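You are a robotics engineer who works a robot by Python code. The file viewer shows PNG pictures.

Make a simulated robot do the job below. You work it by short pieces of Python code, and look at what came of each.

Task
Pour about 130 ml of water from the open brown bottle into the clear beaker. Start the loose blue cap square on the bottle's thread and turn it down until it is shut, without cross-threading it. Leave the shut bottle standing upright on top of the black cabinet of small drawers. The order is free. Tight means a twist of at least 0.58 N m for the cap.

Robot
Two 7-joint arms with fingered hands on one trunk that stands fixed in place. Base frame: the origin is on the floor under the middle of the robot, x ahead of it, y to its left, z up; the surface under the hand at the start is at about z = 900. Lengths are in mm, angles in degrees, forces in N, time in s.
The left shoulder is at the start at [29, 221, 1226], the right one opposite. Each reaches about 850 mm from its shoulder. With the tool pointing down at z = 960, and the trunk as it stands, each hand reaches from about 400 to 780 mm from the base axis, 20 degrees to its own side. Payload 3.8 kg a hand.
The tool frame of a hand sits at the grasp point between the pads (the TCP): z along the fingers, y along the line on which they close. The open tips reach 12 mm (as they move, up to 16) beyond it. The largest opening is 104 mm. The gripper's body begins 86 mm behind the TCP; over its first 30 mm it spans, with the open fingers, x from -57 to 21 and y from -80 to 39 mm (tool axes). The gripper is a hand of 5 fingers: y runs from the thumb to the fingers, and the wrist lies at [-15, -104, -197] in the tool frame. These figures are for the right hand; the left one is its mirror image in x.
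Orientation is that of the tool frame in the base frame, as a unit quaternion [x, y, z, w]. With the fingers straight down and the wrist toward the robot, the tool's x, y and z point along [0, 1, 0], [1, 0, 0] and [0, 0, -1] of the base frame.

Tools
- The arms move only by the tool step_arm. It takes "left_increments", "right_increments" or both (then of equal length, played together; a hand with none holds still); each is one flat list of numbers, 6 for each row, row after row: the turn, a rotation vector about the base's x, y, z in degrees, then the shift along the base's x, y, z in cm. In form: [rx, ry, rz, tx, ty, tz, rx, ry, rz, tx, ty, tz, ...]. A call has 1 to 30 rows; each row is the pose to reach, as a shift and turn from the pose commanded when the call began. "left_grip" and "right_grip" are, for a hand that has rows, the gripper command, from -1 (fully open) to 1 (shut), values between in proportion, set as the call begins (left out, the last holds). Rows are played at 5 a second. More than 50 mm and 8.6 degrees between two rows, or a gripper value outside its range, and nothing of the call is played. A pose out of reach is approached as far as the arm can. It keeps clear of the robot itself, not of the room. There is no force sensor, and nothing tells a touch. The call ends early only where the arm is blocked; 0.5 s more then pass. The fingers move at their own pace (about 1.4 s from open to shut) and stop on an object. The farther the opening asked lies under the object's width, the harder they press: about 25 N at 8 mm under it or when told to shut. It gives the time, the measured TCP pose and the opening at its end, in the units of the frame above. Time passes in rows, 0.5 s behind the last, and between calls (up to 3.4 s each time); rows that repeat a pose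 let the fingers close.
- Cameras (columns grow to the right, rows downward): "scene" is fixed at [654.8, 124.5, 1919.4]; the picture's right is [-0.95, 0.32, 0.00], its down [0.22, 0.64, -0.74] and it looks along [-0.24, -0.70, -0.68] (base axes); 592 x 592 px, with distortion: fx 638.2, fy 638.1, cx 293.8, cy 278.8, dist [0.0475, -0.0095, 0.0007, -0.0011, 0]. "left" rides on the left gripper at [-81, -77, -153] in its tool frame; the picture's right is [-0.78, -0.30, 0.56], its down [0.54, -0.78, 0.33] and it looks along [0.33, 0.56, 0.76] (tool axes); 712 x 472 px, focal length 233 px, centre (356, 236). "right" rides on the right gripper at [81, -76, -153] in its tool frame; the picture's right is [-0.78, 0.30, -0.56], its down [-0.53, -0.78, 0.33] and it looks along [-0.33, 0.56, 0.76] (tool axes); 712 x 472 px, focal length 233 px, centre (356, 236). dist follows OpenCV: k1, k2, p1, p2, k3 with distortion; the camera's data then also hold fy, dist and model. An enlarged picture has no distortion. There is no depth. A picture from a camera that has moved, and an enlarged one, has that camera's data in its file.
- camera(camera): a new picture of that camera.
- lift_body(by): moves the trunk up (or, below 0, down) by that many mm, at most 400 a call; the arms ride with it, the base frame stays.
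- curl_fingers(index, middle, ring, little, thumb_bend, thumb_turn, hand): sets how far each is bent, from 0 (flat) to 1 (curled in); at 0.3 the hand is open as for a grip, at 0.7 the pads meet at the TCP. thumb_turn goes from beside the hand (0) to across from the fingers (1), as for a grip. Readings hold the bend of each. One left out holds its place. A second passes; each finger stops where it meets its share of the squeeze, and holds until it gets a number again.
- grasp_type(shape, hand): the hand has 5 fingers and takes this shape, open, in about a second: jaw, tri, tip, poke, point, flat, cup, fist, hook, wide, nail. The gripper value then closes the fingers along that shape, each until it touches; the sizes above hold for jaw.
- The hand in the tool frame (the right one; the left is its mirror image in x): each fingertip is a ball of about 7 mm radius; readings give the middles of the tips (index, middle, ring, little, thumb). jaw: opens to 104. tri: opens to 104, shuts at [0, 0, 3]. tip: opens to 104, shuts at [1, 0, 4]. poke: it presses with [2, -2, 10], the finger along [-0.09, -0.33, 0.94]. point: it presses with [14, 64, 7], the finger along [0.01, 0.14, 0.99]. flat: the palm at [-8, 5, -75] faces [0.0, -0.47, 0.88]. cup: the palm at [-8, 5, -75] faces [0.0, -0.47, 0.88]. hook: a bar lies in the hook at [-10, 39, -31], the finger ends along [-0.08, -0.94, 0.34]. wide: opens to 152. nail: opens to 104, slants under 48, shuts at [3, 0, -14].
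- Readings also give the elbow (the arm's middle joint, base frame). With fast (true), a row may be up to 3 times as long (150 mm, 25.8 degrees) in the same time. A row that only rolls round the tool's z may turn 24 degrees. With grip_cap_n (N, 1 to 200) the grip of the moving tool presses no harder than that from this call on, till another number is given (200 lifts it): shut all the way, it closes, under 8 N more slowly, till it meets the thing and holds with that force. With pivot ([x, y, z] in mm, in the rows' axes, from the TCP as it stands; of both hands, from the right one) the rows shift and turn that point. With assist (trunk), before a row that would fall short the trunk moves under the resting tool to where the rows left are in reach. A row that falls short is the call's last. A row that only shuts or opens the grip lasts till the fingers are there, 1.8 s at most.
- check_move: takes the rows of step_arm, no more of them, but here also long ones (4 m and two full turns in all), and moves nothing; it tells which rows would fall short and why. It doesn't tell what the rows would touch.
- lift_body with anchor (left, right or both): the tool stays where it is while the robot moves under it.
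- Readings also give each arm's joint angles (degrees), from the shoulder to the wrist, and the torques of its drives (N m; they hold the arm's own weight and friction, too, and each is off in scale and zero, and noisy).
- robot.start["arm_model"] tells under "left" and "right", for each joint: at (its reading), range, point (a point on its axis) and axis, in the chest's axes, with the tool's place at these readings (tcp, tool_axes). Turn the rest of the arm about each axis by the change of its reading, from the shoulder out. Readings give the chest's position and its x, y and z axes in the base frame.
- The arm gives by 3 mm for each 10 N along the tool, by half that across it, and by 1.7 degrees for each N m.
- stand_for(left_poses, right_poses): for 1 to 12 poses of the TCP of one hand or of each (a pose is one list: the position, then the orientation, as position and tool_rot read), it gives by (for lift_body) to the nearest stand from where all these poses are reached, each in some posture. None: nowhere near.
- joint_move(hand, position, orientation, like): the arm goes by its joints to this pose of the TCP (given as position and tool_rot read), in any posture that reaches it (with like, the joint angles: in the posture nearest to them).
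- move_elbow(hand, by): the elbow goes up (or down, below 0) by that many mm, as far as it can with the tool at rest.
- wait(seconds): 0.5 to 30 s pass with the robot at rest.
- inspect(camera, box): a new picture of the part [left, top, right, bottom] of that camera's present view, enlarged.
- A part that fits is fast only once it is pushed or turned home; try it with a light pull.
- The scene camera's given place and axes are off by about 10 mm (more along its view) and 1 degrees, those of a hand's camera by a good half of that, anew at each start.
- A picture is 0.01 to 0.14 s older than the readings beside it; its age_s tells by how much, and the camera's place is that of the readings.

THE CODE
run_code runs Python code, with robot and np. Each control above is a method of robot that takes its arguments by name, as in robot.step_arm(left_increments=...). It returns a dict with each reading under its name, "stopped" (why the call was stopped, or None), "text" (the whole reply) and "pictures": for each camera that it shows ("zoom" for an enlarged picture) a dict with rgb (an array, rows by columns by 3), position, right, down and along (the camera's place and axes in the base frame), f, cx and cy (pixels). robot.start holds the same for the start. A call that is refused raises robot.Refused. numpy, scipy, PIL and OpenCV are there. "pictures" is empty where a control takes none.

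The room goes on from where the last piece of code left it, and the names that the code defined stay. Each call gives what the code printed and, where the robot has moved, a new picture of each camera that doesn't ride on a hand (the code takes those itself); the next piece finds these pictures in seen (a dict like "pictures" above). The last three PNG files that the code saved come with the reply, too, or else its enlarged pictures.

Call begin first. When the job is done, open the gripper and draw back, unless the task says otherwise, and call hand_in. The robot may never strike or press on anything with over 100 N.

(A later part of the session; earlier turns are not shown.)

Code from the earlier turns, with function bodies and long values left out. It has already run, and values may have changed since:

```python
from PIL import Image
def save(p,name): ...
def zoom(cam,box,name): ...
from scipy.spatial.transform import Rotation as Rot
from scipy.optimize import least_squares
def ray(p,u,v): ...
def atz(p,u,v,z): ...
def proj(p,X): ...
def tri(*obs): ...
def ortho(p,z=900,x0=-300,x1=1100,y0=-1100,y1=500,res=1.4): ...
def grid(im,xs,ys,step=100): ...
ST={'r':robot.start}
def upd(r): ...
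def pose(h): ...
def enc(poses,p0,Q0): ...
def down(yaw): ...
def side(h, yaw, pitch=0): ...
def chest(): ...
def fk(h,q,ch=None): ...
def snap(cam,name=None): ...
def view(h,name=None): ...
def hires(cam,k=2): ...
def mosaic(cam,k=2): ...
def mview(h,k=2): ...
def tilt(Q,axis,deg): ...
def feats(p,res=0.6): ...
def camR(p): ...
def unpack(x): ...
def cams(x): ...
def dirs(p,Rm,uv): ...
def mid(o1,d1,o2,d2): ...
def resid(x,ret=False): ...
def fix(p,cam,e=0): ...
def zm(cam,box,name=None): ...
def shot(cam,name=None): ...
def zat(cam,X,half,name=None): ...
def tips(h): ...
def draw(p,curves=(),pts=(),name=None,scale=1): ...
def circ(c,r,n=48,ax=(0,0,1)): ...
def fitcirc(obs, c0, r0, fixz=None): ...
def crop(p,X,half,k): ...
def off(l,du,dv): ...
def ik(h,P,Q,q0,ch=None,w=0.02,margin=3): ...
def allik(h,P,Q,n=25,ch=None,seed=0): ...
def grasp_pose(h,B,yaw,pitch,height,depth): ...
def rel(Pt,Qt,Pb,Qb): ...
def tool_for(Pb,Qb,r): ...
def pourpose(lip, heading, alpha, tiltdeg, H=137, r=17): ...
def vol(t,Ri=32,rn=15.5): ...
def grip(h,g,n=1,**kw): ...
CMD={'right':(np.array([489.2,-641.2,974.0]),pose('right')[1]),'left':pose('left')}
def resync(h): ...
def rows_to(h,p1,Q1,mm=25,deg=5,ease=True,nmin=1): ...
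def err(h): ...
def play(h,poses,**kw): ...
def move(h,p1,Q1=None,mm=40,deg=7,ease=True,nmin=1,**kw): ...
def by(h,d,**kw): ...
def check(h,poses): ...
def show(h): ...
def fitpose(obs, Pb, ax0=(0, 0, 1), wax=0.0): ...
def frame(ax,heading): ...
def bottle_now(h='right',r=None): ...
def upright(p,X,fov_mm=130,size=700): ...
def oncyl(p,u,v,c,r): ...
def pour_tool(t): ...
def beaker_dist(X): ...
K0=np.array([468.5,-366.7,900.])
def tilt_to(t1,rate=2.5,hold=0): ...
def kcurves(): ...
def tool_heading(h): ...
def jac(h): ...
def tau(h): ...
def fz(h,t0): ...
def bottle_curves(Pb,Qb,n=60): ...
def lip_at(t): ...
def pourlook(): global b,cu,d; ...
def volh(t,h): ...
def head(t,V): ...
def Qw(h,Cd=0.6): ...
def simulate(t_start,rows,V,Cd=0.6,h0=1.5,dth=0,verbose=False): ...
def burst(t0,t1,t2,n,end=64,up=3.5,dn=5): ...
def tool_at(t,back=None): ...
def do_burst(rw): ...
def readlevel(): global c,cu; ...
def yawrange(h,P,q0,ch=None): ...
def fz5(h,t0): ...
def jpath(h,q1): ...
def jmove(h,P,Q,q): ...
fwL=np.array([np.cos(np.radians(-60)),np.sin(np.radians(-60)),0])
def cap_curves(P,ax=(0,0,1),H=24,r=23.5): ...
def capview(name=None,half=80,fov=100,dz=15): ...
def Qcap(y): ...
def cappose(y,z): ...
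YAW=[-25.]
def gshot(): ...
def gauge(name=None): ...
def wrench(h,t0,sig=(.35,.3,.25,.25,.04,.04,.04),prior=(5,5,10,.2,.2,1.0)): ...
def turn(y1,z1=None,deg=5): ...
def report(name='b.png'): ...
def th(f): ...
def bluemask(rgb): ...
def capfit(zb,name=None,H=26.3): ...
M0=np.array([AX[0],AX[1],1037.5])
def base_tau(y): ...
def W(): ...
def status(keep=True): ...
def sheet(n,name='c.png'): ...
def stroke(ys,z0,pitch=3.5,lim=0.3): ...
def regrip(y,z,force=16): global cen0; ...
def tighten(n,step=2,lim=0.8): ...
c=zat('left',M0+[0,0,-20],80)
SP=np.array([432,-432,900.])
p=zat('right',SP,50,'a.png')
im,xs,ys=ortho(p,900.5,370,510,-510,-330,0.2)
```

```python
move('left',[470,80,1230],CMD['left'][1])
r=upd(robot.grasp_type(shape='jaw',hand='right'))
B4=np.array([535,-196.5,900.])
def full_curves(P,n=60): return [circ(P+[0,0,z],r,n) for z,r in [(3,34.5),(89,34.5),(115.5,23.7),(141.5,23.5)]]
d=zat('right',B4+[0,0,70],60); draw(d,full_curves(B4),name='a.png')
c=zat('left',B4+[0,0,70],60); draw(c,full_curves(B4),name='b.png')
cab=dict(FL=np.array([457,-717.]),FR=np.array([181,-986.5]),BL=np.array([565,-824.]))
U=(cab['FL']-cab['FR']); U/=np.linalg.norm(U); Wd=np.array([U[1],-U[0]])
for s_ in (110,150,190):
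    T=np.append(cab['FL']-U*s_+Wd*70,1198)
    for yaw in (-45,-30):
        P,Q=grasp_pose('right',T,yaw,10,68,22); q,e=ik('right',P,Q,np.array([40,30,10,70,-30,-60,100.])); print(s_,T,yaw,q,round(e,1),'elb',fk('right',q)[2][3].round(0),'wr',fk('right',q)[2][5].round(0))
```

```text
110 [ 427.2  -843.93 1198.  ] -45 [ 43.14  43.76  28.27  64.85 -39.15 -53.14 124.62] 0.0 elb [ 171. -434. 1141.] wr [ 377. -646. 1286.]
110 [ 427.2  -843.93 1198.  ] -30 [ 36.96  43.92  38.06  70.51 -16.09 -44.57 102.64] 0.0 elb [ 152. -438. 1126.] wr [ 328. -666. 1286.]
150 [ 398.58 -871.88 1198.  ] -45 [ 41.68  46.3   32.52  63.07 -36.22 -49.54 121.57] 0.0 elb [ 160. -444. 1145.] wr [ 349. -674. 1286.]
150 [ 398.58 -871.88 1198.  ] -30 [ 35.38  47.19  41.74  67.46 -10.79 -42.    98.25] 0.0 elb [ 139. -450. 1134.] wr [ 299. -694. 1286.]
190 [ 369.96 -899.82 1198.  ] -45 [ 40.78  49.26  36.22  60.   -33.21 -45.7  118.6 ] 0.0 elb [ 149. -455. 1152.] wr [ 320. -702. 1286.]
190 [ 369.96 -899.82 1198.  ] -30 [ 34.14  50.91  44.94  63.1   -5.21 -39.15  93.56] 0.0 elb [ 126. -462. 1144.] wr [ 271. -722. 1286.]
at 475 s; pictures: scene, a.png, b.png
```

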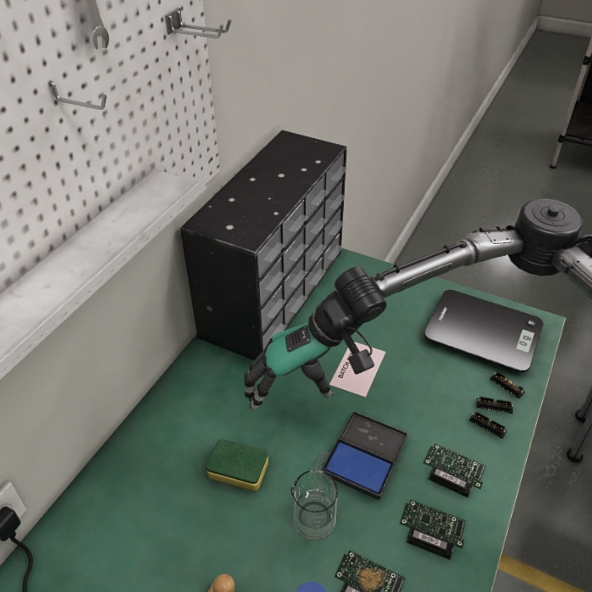

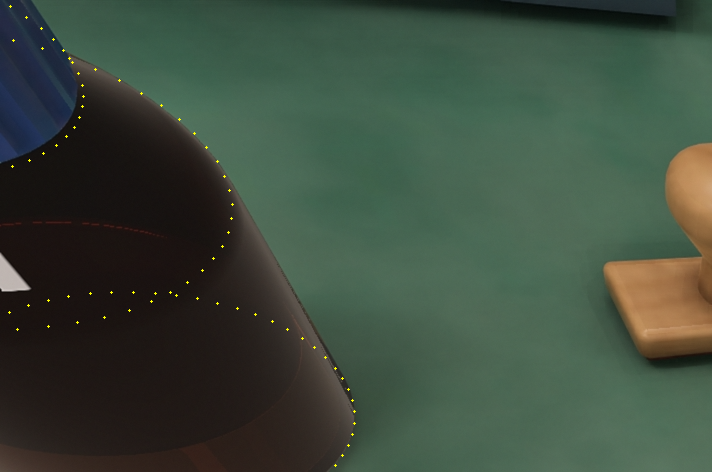

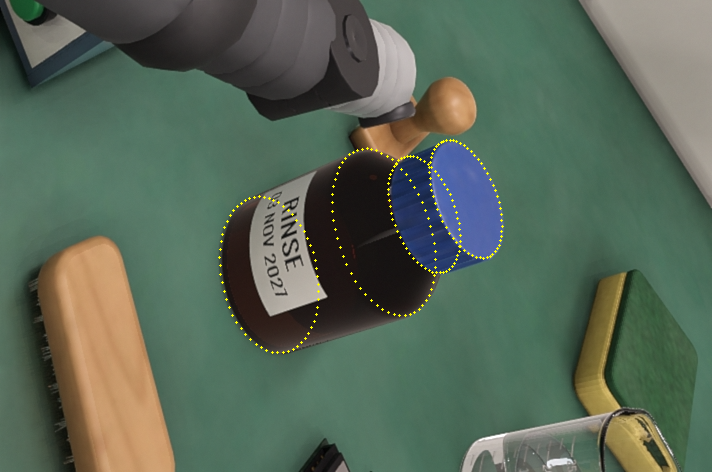

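```python
move('right',[430,-420,1200],down(-20))
Pp,Qp=np.array([520,-290,1170.]),side('right',0,15)
qp,e=ik('right',Pp,Qp,np.array([15,18,-10,122,-40,-80,125.]));print(qp,e); jpath('right',qp)
jmove('right',Pp,Qp,qp)
ez=ST['r']['right_elbow'][2]
if ez>1040: upd(robot.move_elbow(hand='right',by=float(1015-ez))); show('right')
Pg,Qg=grasp_pose('right',B4,14,10,69,22); fw=np.array([np.cos(np.radians(14)),np.sin(np.radians(14)),0])
print(check('right',[(Pg-fw*20+[0,0,150],Qg),(Pg-fw*12+[0,0,40],Qg),(Pg,Qg)]))
```

```text
[ 11.47  16.94 -13.41 130.31 -39.79 -82.22 123.71] 0.001035183835462618
[ 429. -421. 1200.] w 601 elb [  38. -514. 1289.] wr [ 326. -398. 1398.]
[ 475. -383. 1186.] w 607 elb [  82. -509. 1267.] wr [ 351. -349. 1369.]
[ 512. -338. 1175.] w 601 elb [ 117. -496. 1235.] wr [ 364. -304. 1340.]
[ 539. -293. 1170.] w 588 elb [ 143. -476. 1196.] wr [ 368. -265. 1312.]
[ 555. -255. 1172.] w 573 elb [ 157. -450. 1152.] wr [ 365. -233. 1287.]
[ 562. -234. 1177.] w 562 elb [ 158. -419. 1108.] wr [ 357. -210. 1266.]
[ 559. -232. 1182.] w 559 elb [ 147. -383. 1065.] wr [ 348. -194. 1246.]
[ 546. -253. 1181.] w 565 elb [ 125. -343. 1029.] wr [ 337. -187. 1227.]
[ 520. -290. 1170.] w 573 elb [  94. -301. 1002.] wr [ 326. -186. 1207.]
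right t 481.2 cmd [ 520. -290. 1170.] err [-0.5  -0.8  -0.6  -0.07  0.11  0.09] open 103.7 
   q [38.9, 56.6, -47.1, 130.3, -13.4, -100.6, 159.5] elbow [142.9, -450.7, 1143.5] tau [7.17, 4.64, 5.13, 3.78, -1.25, 0.16, -0.11]
right t 482.7 cmd [ 520. -290. 1170.] err [-0.6  -0.5  -0.3  -0.3   0.27  0.2 ] open 103.7 
   q [13.3, 23.4, -15.9, 130.5, -36.2, -85.8, 127.8] elbow [101.3, -332.8, 1013.6] tau [6.3, 3.66, 2.32, 6.81, -1.04, 0.86, -0.04]
every row is in reach
right fingertips at the last pose, as now bent (base frame): [[574.0, -247.0, 974.0], [573.0, -248.0, 957.0], [567.0, -250.0, 941.0], [546.0, -249.0, 931.0], [544.0, -133.0, 969.0]]
at 483 s; pictures: scene
```

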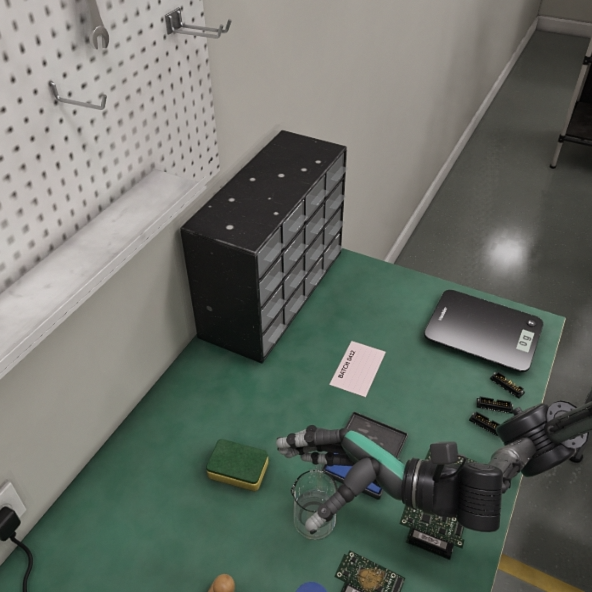

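```python
ok=move('right',Pg-fw*20+[0,0,160],Qg,mm=25); show('right')
ok=ok and move('right',Pg-fw*16+[0,0,100],Qg,mm=20)
c=zat('left',B4+[-20,0,90],70); draw(c,full_curves(B4),name='a.png')
d=zm('right',[260,200,480,420]); draw(d,full_curves(B4),name='b.png')
m=bluemask(d['rgb']); print(m.sum())
```

```text
right t 486.8 cmd [ 536.94 -196.02 1129.  ] err [ 0.96  0.02 -0.5   0.07 -0.02 -0.14] open 103.7 
   q [9.5, 21.6, -25.4, 125.9, -41.3, -71.0, 137.7] elbow [82.7, -316.7, 1006.1] tau [5.55, 2.27, 2.32, 8.31, -0.98, 0.83, -0.08]
1935
at 490 s; pictures: scene, a.png, b.png
```

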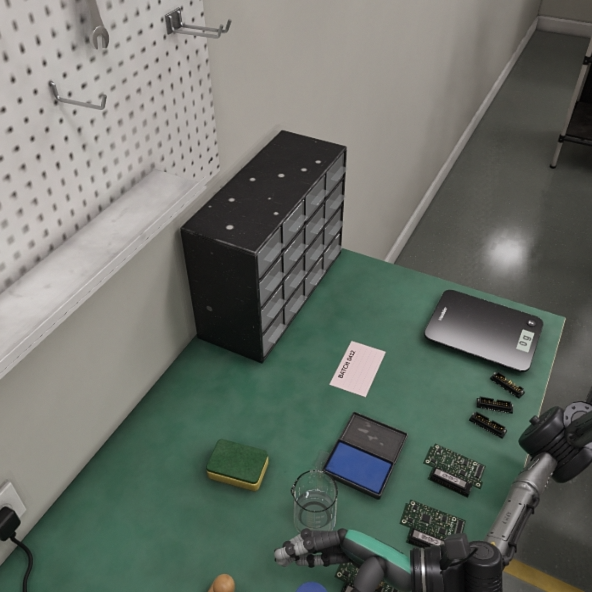

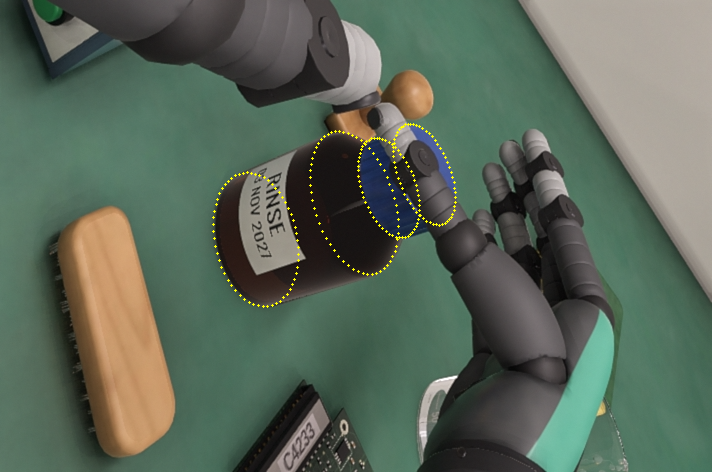

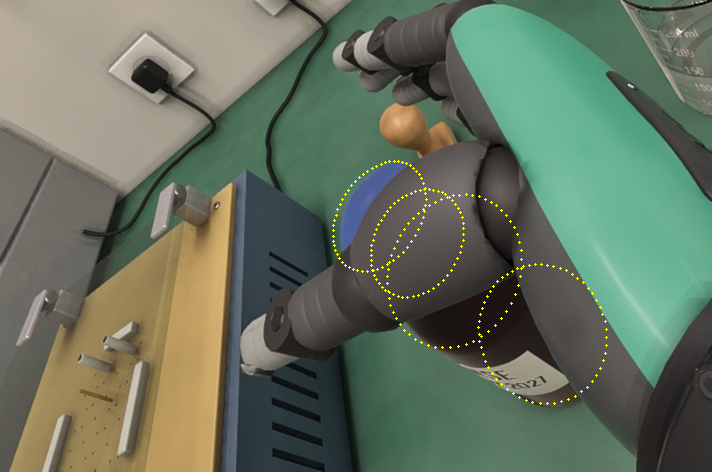

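```python
ok=move('right',Pg-fw*10+[0,0,30],Qg,mm=15) and move('right',Pg-fw*8+[0,0,1],Qg,mm=8) and move('right',Pg,Qg,mm=3); show('right')
d0=zm('right',[240,150,470,390]); draw(d0,full_curves(B4),name='a.png')
if ok and abs(tau('right')[4]+1.0)<0.5:
    grip('right',-0.55,n=3); grip('right',1,n=6,grip_cap_n=10); grip('right',1,n=6,grip_cap_n=200)
    Q4=Rot.from_euler('z',14,degrees=True); REL=rel(*CMD['right'],B4-fw*1.5,Q4)
    by('right',[0,0,25],mm=7); show('right')
    Pb_,Qb_=bottle_now()
    d=zm('right',[240,150,470,390]); draw(d,full_curves(Pb_),name='b.png')
    c=zat('left',Pb_+[0,0,70],55); cu=upright(c,Pb_+[0,0,70],200); draw(cu,full_curves(Pb_),name='c.png')
```

```text
right t 496.8 cmd [ 556.35 -191.18  969.  ] err [-0.45 -0.42  0.2  -0.01  0.05 -0.06] open 103.7 
   q [4.3, 19.9, -30.3, 102.4, -59.4, -57.1, 164.0] elbow [55.5, -305.7, 994.6] tau [6.08, 1.18, 2.28, 9.25, -1.2, 0.3, -0.06]
open 80.5 bend [0.39, 0.39, 0.39, 0.41, 0.39, 0.99] tips [[5.9, 48.3, 4.2], [-10.9, 46.9, 3.7], [-28.3, 46.5, 1.4], [-42.1, 47.1, -14.9], [0.5, -49.9, 3.2]]
open 48.3 bend [0.54, 0.54, 0.51, 0.47, 0.5, 1.0] tips [[6.1, 28.2, 2.6], [-11.1, 27.7, 4.2], [-28.0, 32.4, -0.2], [-41.5, 39.5, -12.1], [0.0, -35.2, 3.1]]
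open 45.4 bend [0.56, 0.55, 0.51, 0.48, 0.5, 1.0] tips [[5.9, 27.3, 2.6], [-11.1, 27.7, 4.2], [-26.8, 32.4, -0.3], [-41.9, 38.2, -12.2], [0.8, -31.4, 1.6]]
right t 505.1 cmd [ 556.35 -191.18  994.  ] err [ 0.25 -0.52  1.1   0.16 -0.01 -0.07] open 45.6 
   q [5.0, 20.5, -29.8, 106.1, -56.2, -58.8, 159.9] elbow [59.3, -310.2, 995.9] tau [7.1, 1.96, 2.96, 11.78, -1.74, 0.58, -0.01]
at 506 s; pictures: scene, a.png, b.png, c.png
```

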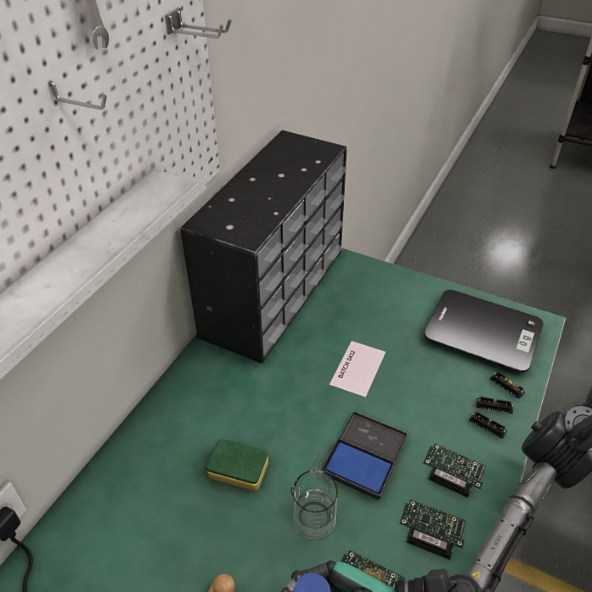

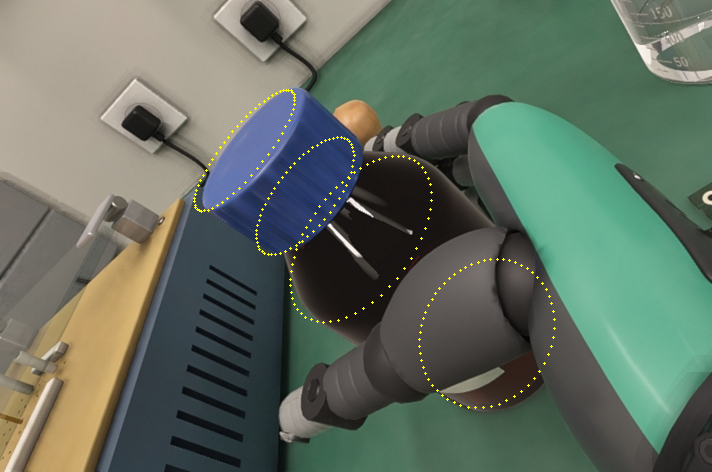

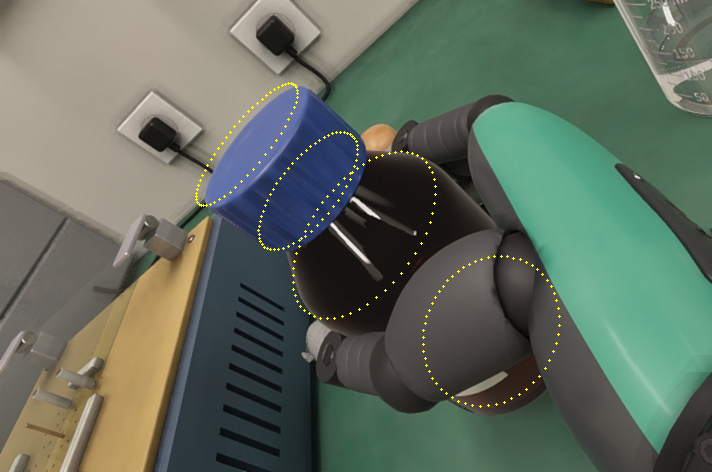

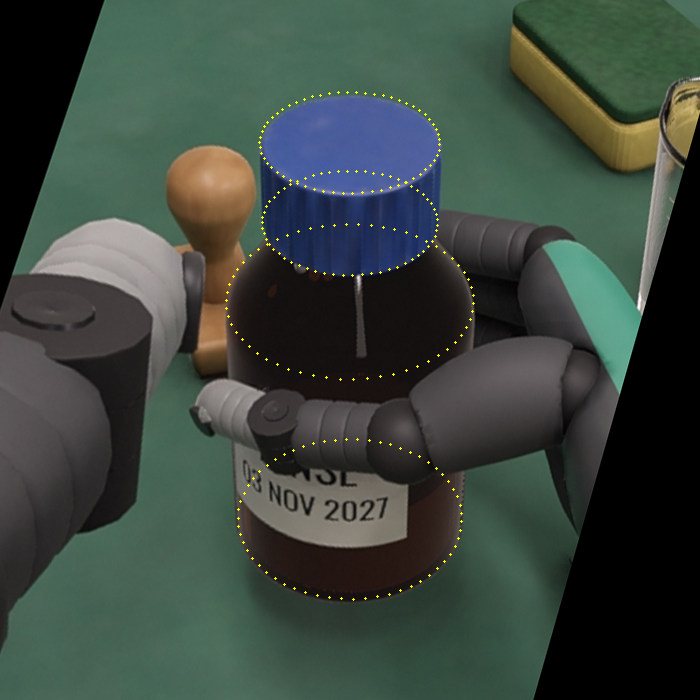

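```python
T=np.append(cab['FL']-U*170+Wd*70,1198); QT=Rot.from_euler('z',-42,degrees=True); print(T)
Rz=lambda a:Rot.from_euler('z',a,degrees=True)
way=[tool_for(B4+[0,0,170],Q4,REL),tool_for([520,-420,1130],Rz(-8),REL),tool_for([450,-600,1225],Rz(-28),REL),tool_for(T-np.append(Wd,0)*150+[0,0,45],QT,REL)]
t=check('right',way+[tool_for(T+[0,0,40],QT,REL),tool_for(T,QT,REL)]); print(t)
if t.startswith('every'):
    for w in way:
        ok=move('right',*w,mm=30,deg=5); show('right')
        if not ok: break
    Pb_,Qb_=bottle_now()
    d=zm('right',[240,150,470,390]); draw(d,full_curves(Pb_),name='b.png'); shot('right','c.png')
    b=zm('scene',[170,60,450,340]); draw(b,full_curves(Pb_)+[circ(T,34.5)],name='a.png')
```

```text
[ 384.27 -885.85 1198.  ]
every row is in reach
right fingertips at the last pose, as now bent (base frame): [[387.0, -924.0, 1272.0], [385.0, -923.0, 1255.0], [377.0, -922.0, 1240.0], [362.0, -917.0, 1228.0], [425.0, -879.0, 1267.0]]
right t 510.0 cmd [ 557.8  -190.81 1139.  ] err [ 1.5   0.21  0.3   0.23  0.   -0.15] open 45.6 
   q [13.8, 19.2, -25.5, 122.4, -40.2, -71.0, 135.8] elbow [101.3, -302.1, 1006.8] tau [7.71, 0.99, 3.0, 10.42, -1.65, 1.3, 0.06]
right t 513.1 cmd [ 543.27 -423.27 1199.  ] err [ 0.33  0.17 -0.6  -0.16 -0.14 -0.21] open 45.7 
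   q [14.0, 30.3, -0.4, 121.6, -29.3, -76.3, 131.6] elbow [99.7, -369.7, 1035.6] tau [8.0, 6.42, 3.58, 8.58, -1.64, 1.22, 0.07]
right t 516.7 cmd [ 470.75 -611.03 1294.  ] err [ 0.35  0.73  1.2   0.24  0.31 -0.28] open 45.5 
   q [20.7, 41.0, 18.9, 114.3, -21.8, -83.2, 122.2] elbow [114.4, -420.8, 1079.6] tau [7.56, 11.23, 3.33, 7.63, -1.35, 1.48, -0.02]
right t 519.8 cmd [ 296.94 -794.25 1312.  ] err [-0.24 -0.25 -0.4   0.06 -0.03 -0.02] open 45.5 
   q [8.4, 43.7, 54.3, 106.7, -13.1, -70.8, 108.8] elbow [60.6, -439.4, 1084.4] tau [4.25, 16.67, 2.23, 8.13, -0.84, 1.9, 0.01]
at 521 s; pictures: scene, b.png, c.png, a.png
```

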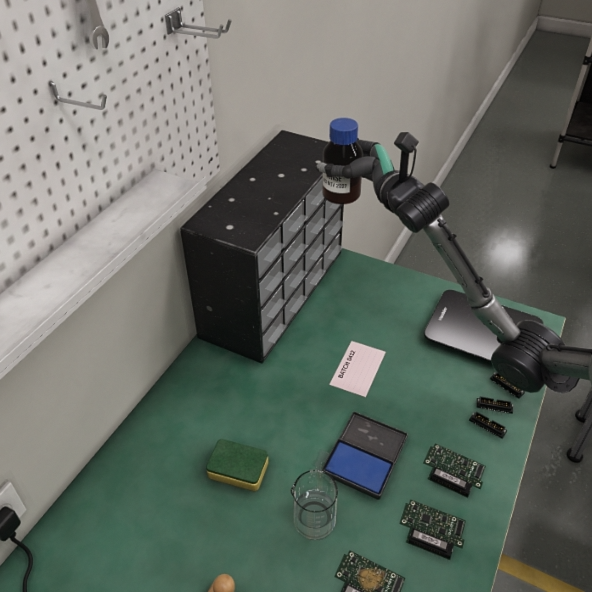

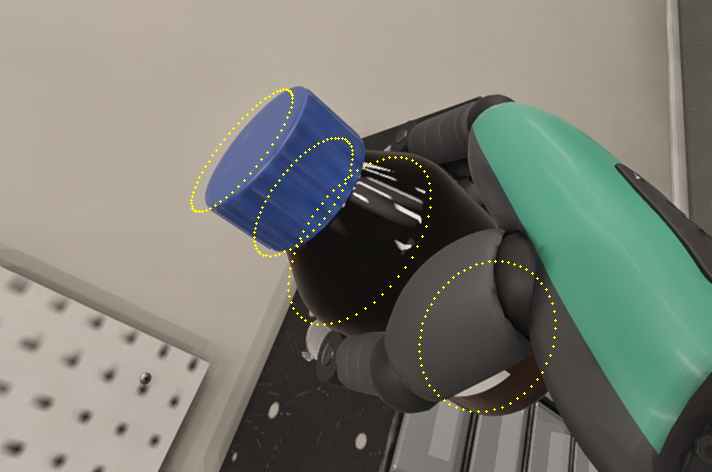

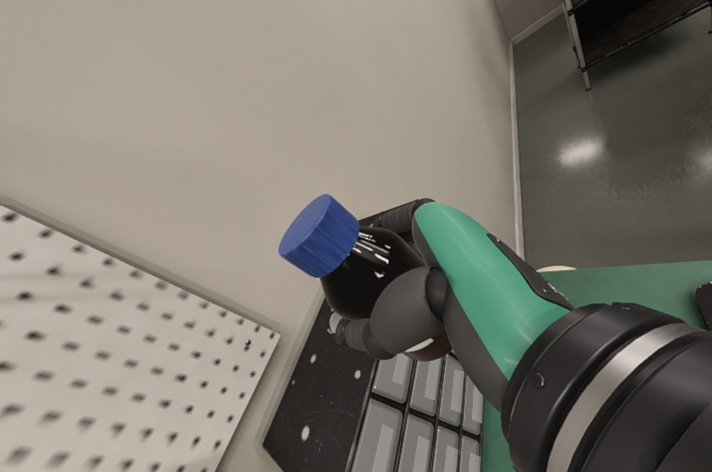

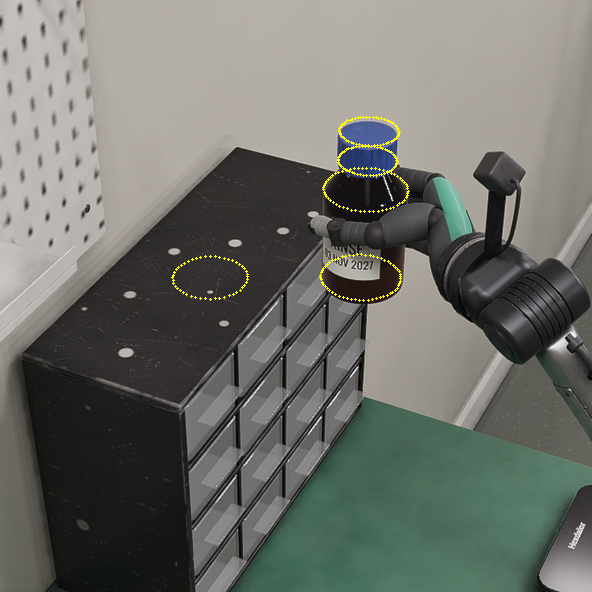

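```python
print(tri((d,273,410),(b,174,251)),tri((d,361,441),(b,224,323)))
ok=move('right',*tool_for(T+[0,0,35],QT,REL),mm=20); show('right')
ok=ok and move('right',*tool_for(T+[0,0,12],QT,REL),mm=7); show('right')
by('right',[0,0,-1.5]); t0=tau('right')
for i in range(14):
    by('right',[0,0,-1.4]); f=fz5('right',t0); print(round(CMD['right'][0][2]-69,1),round(f,1),tau('right'))
    if f>3.0: break
b=zat('scene',T+[0,0,60],55); draw(b,full_curves(T),name='a.png')
zm('right',[240,150,470,390],'b.png');
```

```text
(array([ 422.86, -846.07, 1246.08]), [11.3, 11.3]) (array([ 391.79, -813.74, 1196.24]), [1.0, 1.0])
right t 525.7 cmd [ 401.74 -901.58 1302.  ] err [-0.64 -0.92 -0.2  -0.02  0.   -0.09] open 45.5 
   q [35.9, 60.7, 22.5, 61.5, -17.6, -52.3, 125.4] elbow [115.9, -482.9, 1177.3] tau [6.84, 17.03, 2.46, 10.61, -1.23, 1.58, 0.04]
right t 527.0 cmd [ 401.74 -901.58 1279.  ] err [ 0.06  0.28 -0.2   0.07 -0.2  -0.11] open 45.5 
   q [30.9, 59.5, 24.8, 62.5, -18.6, -51.1, 128.4] elbow [110.1, -476.3, 1167.8] tau [6.64, 17.27, 2.93, 10.84, -1.28, 1.38, 0.04]
1207.1 -0.7 [ 6.82 18.05  2.84 10.65 -1.32  1.52  0.06]
1205.7 -0.2 [ 6.53 17.04  3.03 10.88 -1.3   1.45  0.04]
1204.3 -0.3 [ 6.35 17.1   3.02 11.17 -1.28  1.47  0.05]
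1202.9 -0.3 [ 6.39 17.37  2.92 11.15 -1.3   1.44  0.08]
1201.5 0.8 [ 6.45 17.37  2.51  9.77 -1.15  1.31  0.03]
1200.1 2.7 [ 5.49 15.73  2.48  9.11 -0.87  1.06  0.02]
1198.7 4.9 [ 4.97 14.42  2.65  8.09 -0.66  0.66 -0.04]
at 533 s; pictures: scene, a.png, b.png
```

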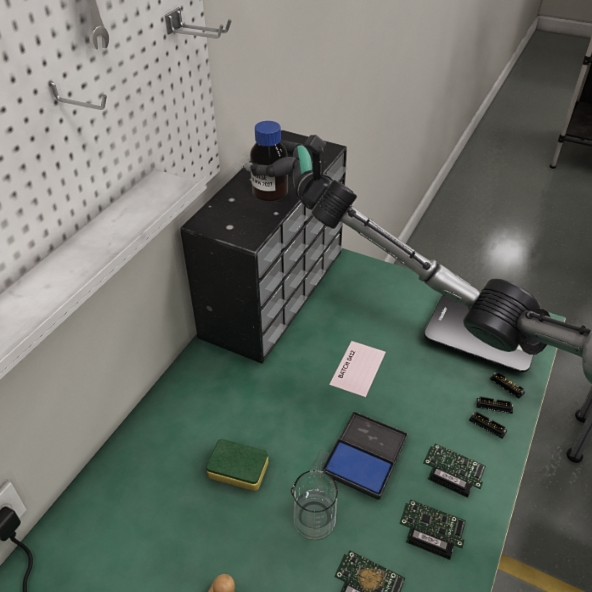

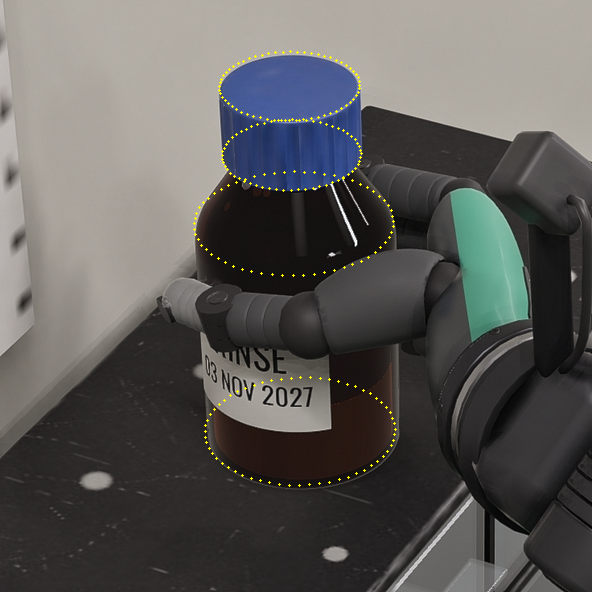

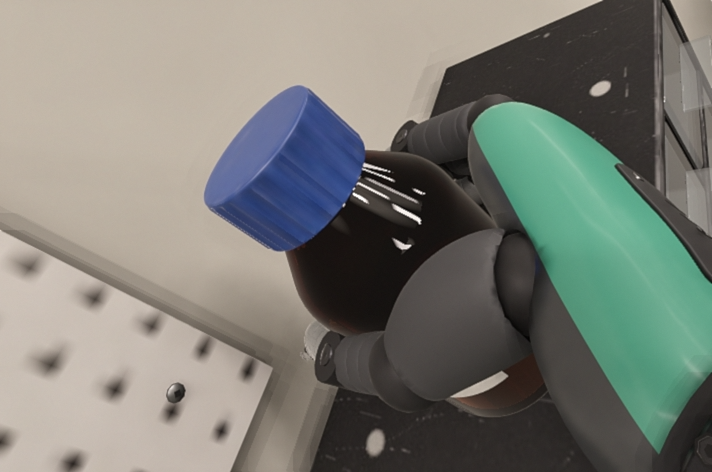

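```python
by('right',[0,0,0.6])
grip('right',1,n=2,grip_cap_n=4); grip('right',-0.4,n=3); grip('right',-1,n=5); grip('right',-1,n=2,grip_cap_n=200)
fw=QT.apply([1,0,0])
by('right',-fw*20+[0,0,6],mm=6); b=zat('scene',T+[0,0,60],55); draw(b,full_curves(T),name='a.png')
by('right',-fw*130+[0,0,15],mm=20); show('right')
b=zat('scene',T+[0,0,50],70,'b.png'); d=zat('right',T+[0,0,60],90,'c.png')
```

```text
open 48.2 bend [0.54, 0.55, 0.52, 0.5, 0.49, 1.0] tips [[5.5, 28.2, 4.2], [-11.0, 26.6, 3.8], [-27.2, 31.0, 0.4], [-42.1, 36.7, -12.6], [1.1, -35.6, 2.7]]
open 72.4 bend [0.42, 0.42, 0.42, 0.43, 0.42, 0.99] tips [[5.5, 42.9, 4.2], [-10.7, 42.8, 3.1], [-27.2, 43.7, 1.4], [-42.1, 44.3, -12.9], [1.4, -45.0, 3.0]]
open 95.8 bend [0.31, 0.3, 0.3, 0.3, 0.34, 0.97] tips [[6.7, 58.5, 2.8], [-11.7, 59.0, 4.5], [-27.4, 59.2, 0.3], [-42.9, 56.5, -18.7], [-0.4, -58.7, 1.6]]
open 95.8 bend [0.31, 0.3, 0.3, 0.3, 0.34, 0.97] tips [[6.7, 58.5, 2.8], [-11.7, 59.0, 4.5], [-27.4, 59.2, 0.3], [-42.9, 56.5, -18.7], [-0.4, -58.7, 1.6]]
right t 545.3 cmd [ 290.26 -801.21 1289.3 ] err [ 0.14 -0.39 -0.3   0.06 -0.03 -0.02] open 95.8 
   q [3.1, 42.5, 56.3, 106.4, -12.3, -68.0, 111.8] elbow [36.9, -435.8, 1075.9] tau [3.24, 15.06, 2.57, 7.51, -0.51, 1.04, -0.14]
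at 546 s; pictures: scene, a.png, b.png, c.png
```

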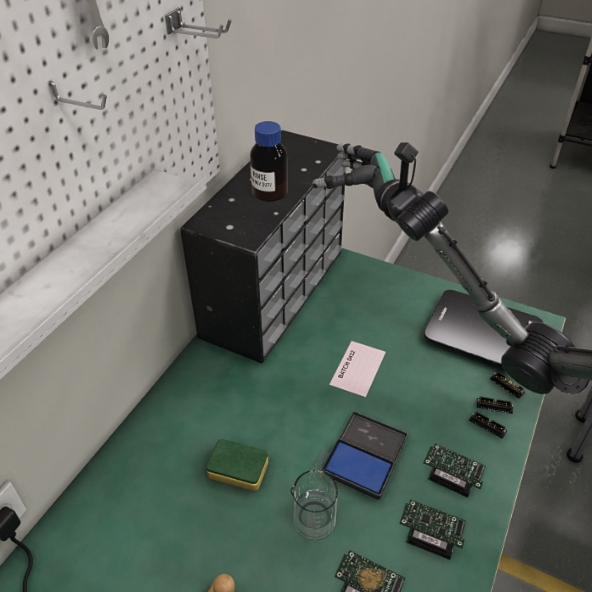

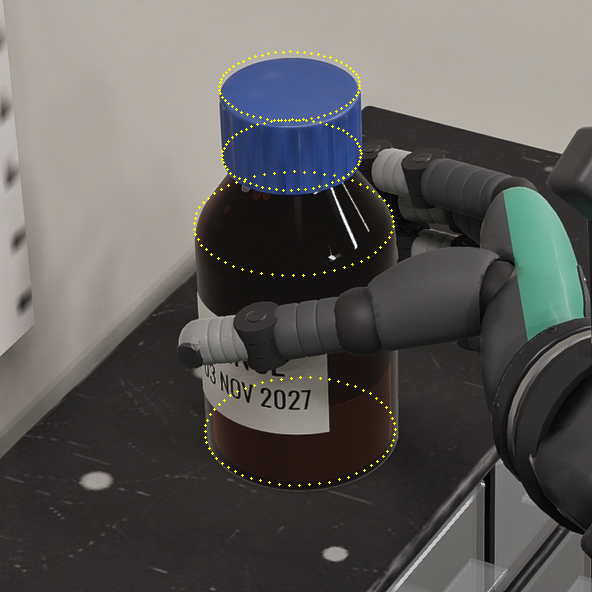

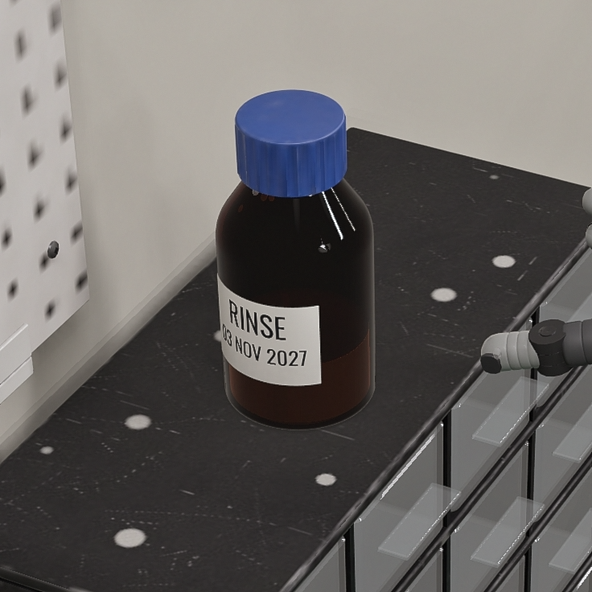

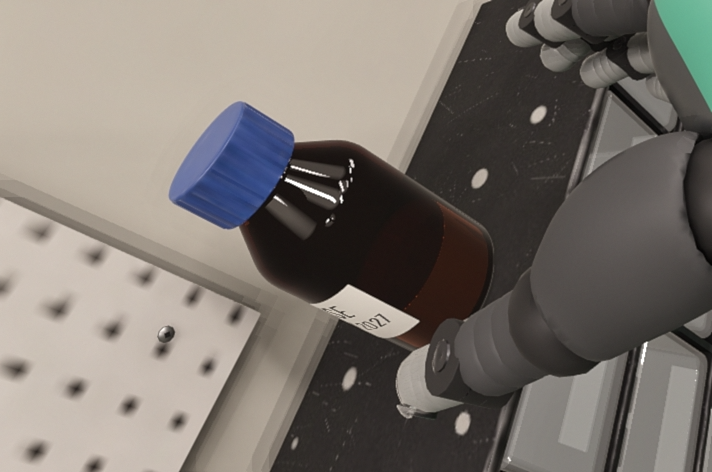

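```python
t=check('right',[(np.array([380,-640,1270.]),side('right',-30,15)),(np.array([500,-400,1200.]),side('right',-10,25))]); print(t)
move('right',[380,-640,1270],side('right',-30,15)); move('right',[500,-400,1200],side('right',-10,25)); show('right')
Pp,Qp=np.array([470,-440,1150.]),down(20)
qp,e=ik('right',Pp,Qp,np.array([65,90,-55,105,85,-65,10.]));print(qp,e); jpath('right',qp)
```

```text
every row is in reach
right fingertips at the last pose, as now bent (base frame): [[496.0, -458.0, 1205.0], [489.0, -458.0, 1188.0], [479.0, -456.0, 1176.0], [455.0, -450.0, 1169.0], [512.0, -342.0, 1199.0]]
right t 552.9 cmd [ 500. -400. 1200.] err [ 0.2   1.1   0.1  -0.29  0.2   0.01] open 95.8 
   q [19.6, 34.6, -3.8, 129.7, -20.0, -100.0, 119.8] elbow [122.8, -388.1, 1052.5] tau [6.26, 5.6, 3.46, 4.88, -0.82, 0.87, -0.03]
[ 66.91  88.44 -52.68  97.62  98.17 -65.94 -11.71] 0.007324335656383322
[ 500. -398. 1202.] w 635 elb [ 121. -384. 1053.] wr [ 336. -263. 1272.]
[ 534. -357. 1185.] w 630 elb [ 136. -409. 1082.] wr [ 354. -262. 1279.]
[ 548. -331. 1163.] w 621 elb [ 144. -432. 1113.] wr [ 372. -268. 1285.]
[ 547. -324. 1140.] w 615 elb [ 145. -452. 1145.] wr [ 387. -283. 1292.]
[ 536. -332. 1124.] w 614 elb [ 139. -470. 1178.] wr [ 399. -307. 1299.]
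[ 520. -351. 1116.] w 616 elb [ 127. -485. 1208.] wr [ 406. -342. 1309.]
[ 503. -377. 1118.] w 622 elb [ 109. -497. 1236.] wr [ 407. -385. 1320.]
[ 485. -407. 1130.] w 631 elb [  85. -506. 1259.] wr [ 397. -435. 1334.]
[ 470. -440. 1150.] w 643 elb [  56. -511. 1277.] wr [ 377. -490. 1347.]
at 553 s; pictures: scene
```

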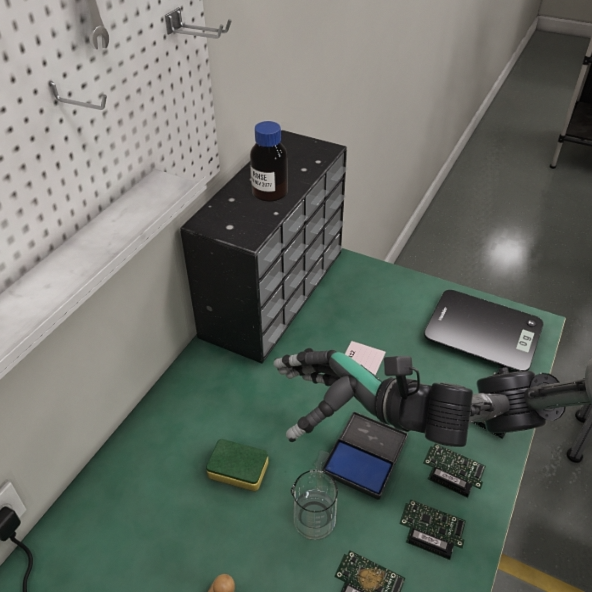

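```python
Pp=np.array([470,-440,1200.]); qp,e=ik('right',Pp,Qp,qp); jmove('right',Pp,Qp,qp)
move('right',[540,-500,1060],down(10)); show('right')
m1=fix(mosaic('right',3),'right')
im,xs,ys=ortho(m1,900.5,360,640,-580,-300,0.3); Image.fromarray(grid(im,xs,ys,20)).save('a.png')
sp=zat('right',[565,-487,920.],60,'b.png'); sps=zat('scene',[560,-487,915.],45,'c.png')
```

```text
right t 557.9 cmd [ 470. -440. 1200.] err [-0.9  -0.5  -0.2   0.03 -0.16 -0.05] open 95.8 
   q [66.3, 84.7, -42.7, 95.2, 96.0, -75.4, -10.0] elbow [69.3, -509.9, 1273.7] tau [6.37, 5.12, 6.94, -0.26, 0.11, 0.75, 0.05]
right t 559.9 cmd [ 540. -500. 1060.] err [ 0.5   1.1  -0.6  -0.09  0.07 -0.02] open 95.8 
   q [60.8, 75.0, -53.7, 76.8, 88.8, -57.9, -12.9] elbow [118.0, -494.1, 1238.3] tau [8.06, 7.79, 6.74, 1.62, 0.16, 0.9, 0.04]
at 563 s; pictures: scene, a.png, b.png, c.png
```

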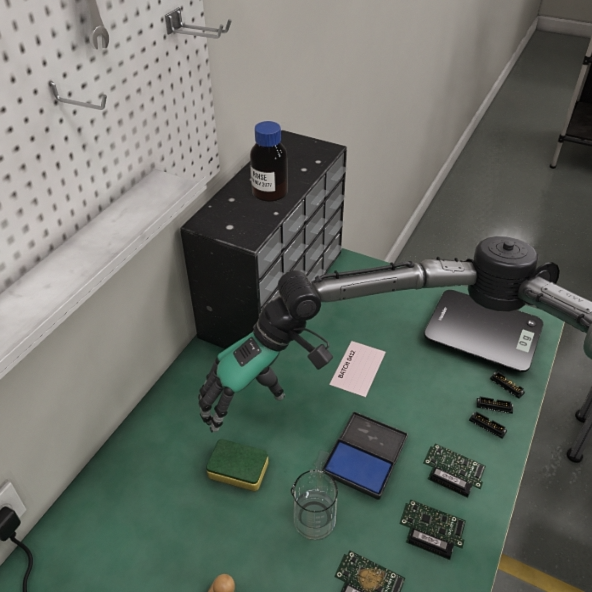

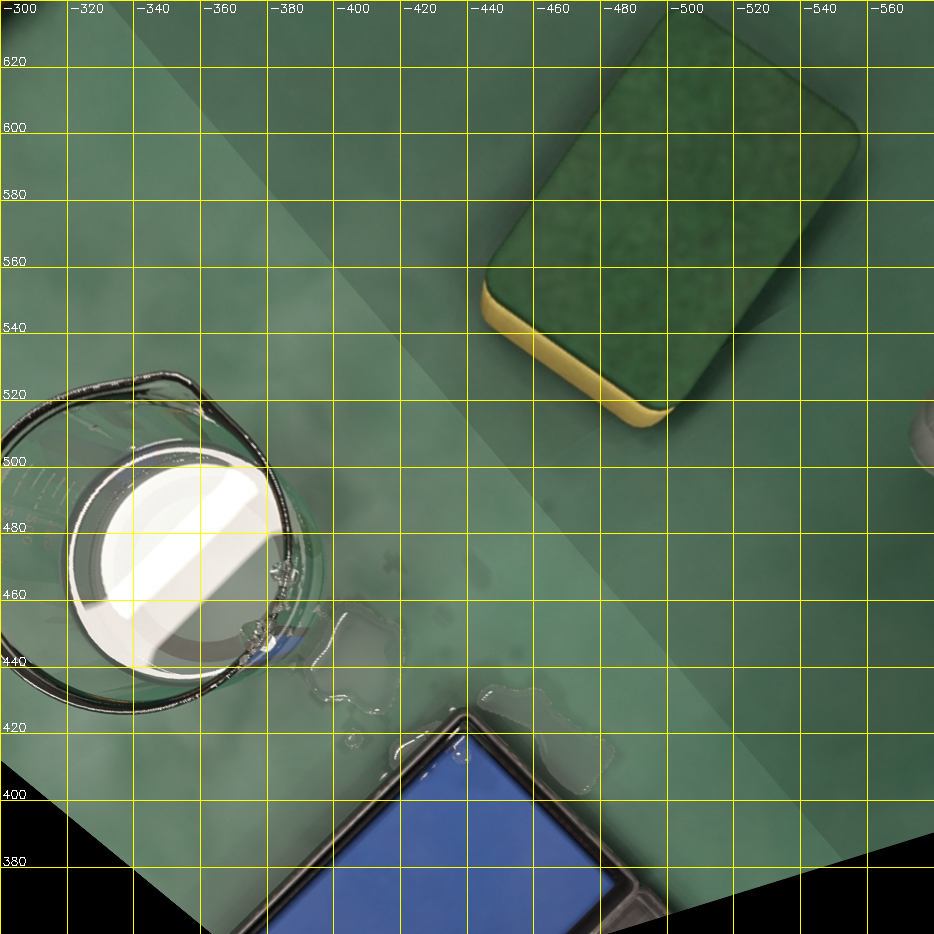

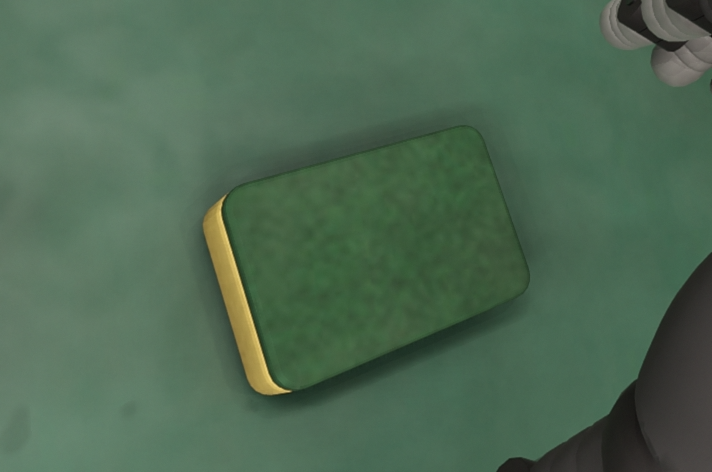

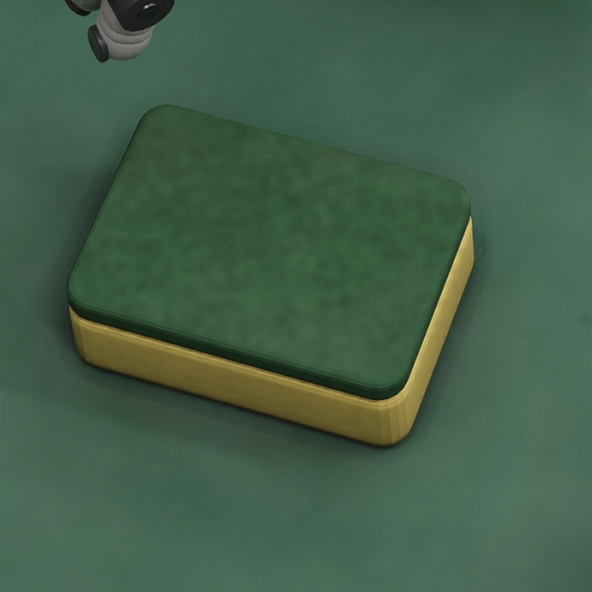

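```python
def fitrect(obs,x0):
    def f(x):
        a_=np.radians(x[3]); e1=np.array([np.cos(a_),np.sin(a_)]); e2=np.array([-e1[1],e1[0]]); r=[]
        for p,uvs in obs:
            for uv in uvs:
                q=atz(p,*uv,x[2])[:2]-x[:2]; r.append(max(abs(q@e1)-x[4]/2,abs(q@e2)-x[5]/2))
        return r
    s_=least_squares(f,x0); return s_.x,s_.fun.round(1)
SR,res=fitrect([(sp,[(250,182),(450,128),(487,147),(527,262),(320,384),(505,305),(226,222),(268,368)]),(sps,[(190,108),(440,175),(100,312),(360,383),(135,130),(75,265),(466,218),(412,360)])],[565,-495,927,-35,90,60]); print(SR,res)
pad=zat('right',[420,-440,905.],40,'a.png'); pads=zat('scene',[420,-440,905.],30,'b.png')
kk=zat('right',K0+[0,0,40],70); draw(kk,kcurves(),name='c.png');
```

```text
[ 564.34 -494.09  933.21  -35.09   94.65   64.66] [-0.  -0.3  1.2  1.   0.2  0.8 -0.5  0.1 -0.6 -0.4  0.5 -0.2 -0.8 -1.4  0.1  0.3]
at 566 s; pictures: a.png, b.png, c.png
```

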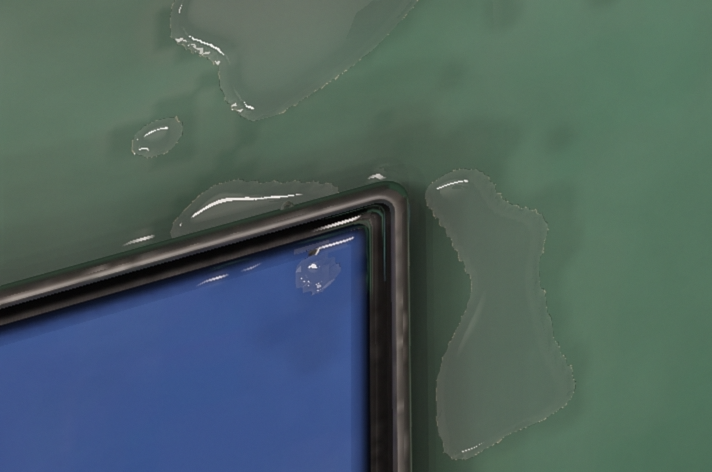

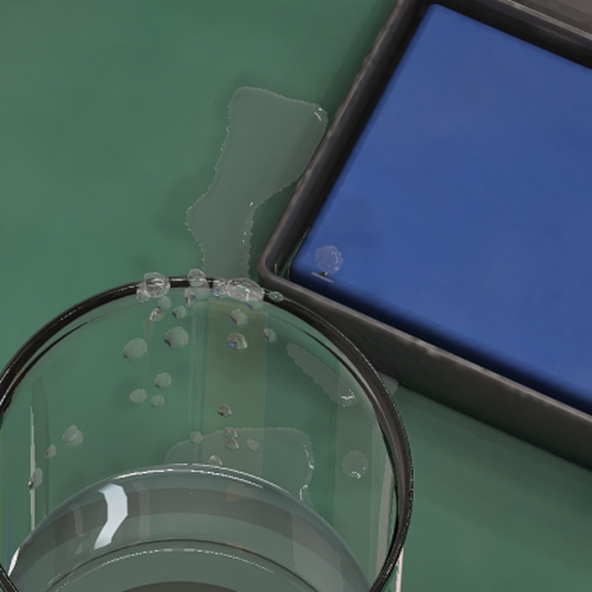

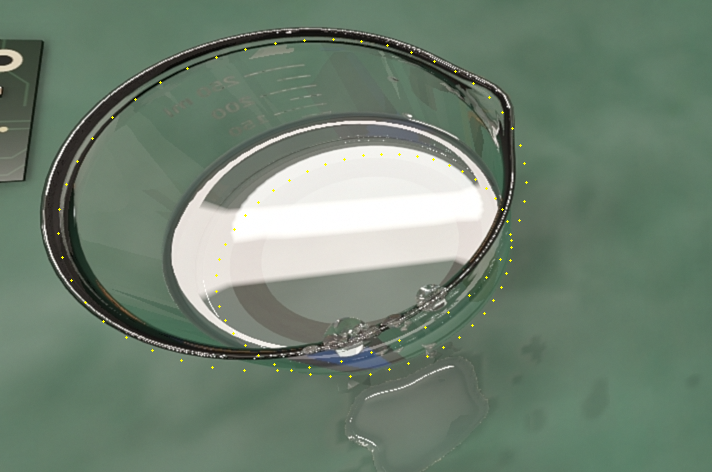

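```python
print('pad corner',tri((pad,402,186),(pads,259,270)), atz(pad,402,186,914), atz(pads,259,270,914))
SC=np.array([564.3,-494.0,900.]); SH=-35.1
def sponge_tool(c,heading,dz=0):
    e=np.array([np.cos(np.radians(heading)),np.sin(np.radians(heading)),0]); return np.array([c[0],c[1],923.+dz])+e*12,down(heading+90)
upd(robot.grasp_type(shape='tri',hand='right')); grip('right',-0.7,n=3)
print(check('right',[sponge_tool(SC,SH,80),sponge_tool(SC,SH),sponge_tool([448,-490],-45,30),sponge_tool([462.5,-452],-90,0)]))
move('right',*sponge_tool(SC,SH,60),mm=20); show('right')
def rect(c,h,z):
    e=np.array([np.cos(np.radians(h)),np.sin(np.radians(h)),0]); f=np.array([-e[1],e[0],0]); t=np.linspace(-1,1,25)[:,None]; c=np.array([c[0],c[1],z])
    return [c+e*47.5*t+f*32.5*s_ for s_ in (-1,1)]+[c+f*32.5*t+e*47.5*s_ for s_ in (-1,1)]
d=zm('right',[230,190,450,410]); draw(d,rect(SC,SH,932),name='a.png');
```

```text
pad corner (array([ 428.6 , -438.93,  919.45]), [0.8, 0.8]) [ 428.91 -439.39  914.  ] [ 426.58 -441.82  914.  ]
open 87.4 bend [0.36, 0.36, 0.95, 0.96, 0.37, 0.98] tips [[8.0, 51.3, 4.3], [-9.1, 52.2, 4.0], [-25.2, -7.0, -55.1], [-35.2, -8.3, -62.0], [-0.1, -52.8, 3.0]]
right hand would fall short: row 1, 2 (row 1: the arm is stretched; short by 6.0 mm and 4.0 degrees; another posture of the arm reaches the last pose; with assist the robot looks for a place from which the rows are in reach)
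right fingertips at the last pose, as now bent (base frame): [[514.0, -456.0, 919.0], [515.0, -473.0, 919.0], [456.0, -489.0, 978.0], [455.0, -500.0, 985.0], [410.0, -464.0, 920.0]]
OFF [-4.92  1.    8.3  -0.22  0.07 -4.52] 0.8, 38.1, -53.0, 4.3, 96.7, -81.7, -90.3]
right_joint torques: [10.83, 2.86, 1.16, 4.85, 0.88, 0.08, 0.06]
right_elbow: [264.5, -383.0, 1243.1]
right hand out of reach, approached as far as the arm can: row 9 (row 9: the arm is stretched; short by 8.0 mm and 3.0 degrees)
right joints allow a turn about the tool's z of: [0.0, 0.0]
trunk travel left (down, up): [-346.0, 110.0]
chest position: [-20.3, -0.9, 1273.5]
chest axes: [[0.9994, 0.0, -0.0344], [0.0, 1.0, 0.0004], [0.0344, -0.0004, 0.9994]]
right t 572.8 cmd [ 569.2 -499.9  991.3] err [0. 0. 0. 0. 0. 0.] open 87.4 
   q [80.8, 38.1, -53.0, 4.3, 96.7, -81.7, -90.3] elbow [264.5, -383.0, 1243.1] tau [10.83, 2.86, 1.16, 4.85, 0.88, 0.08, 0.06]
at 573 s; pictures: scene, a.png
```

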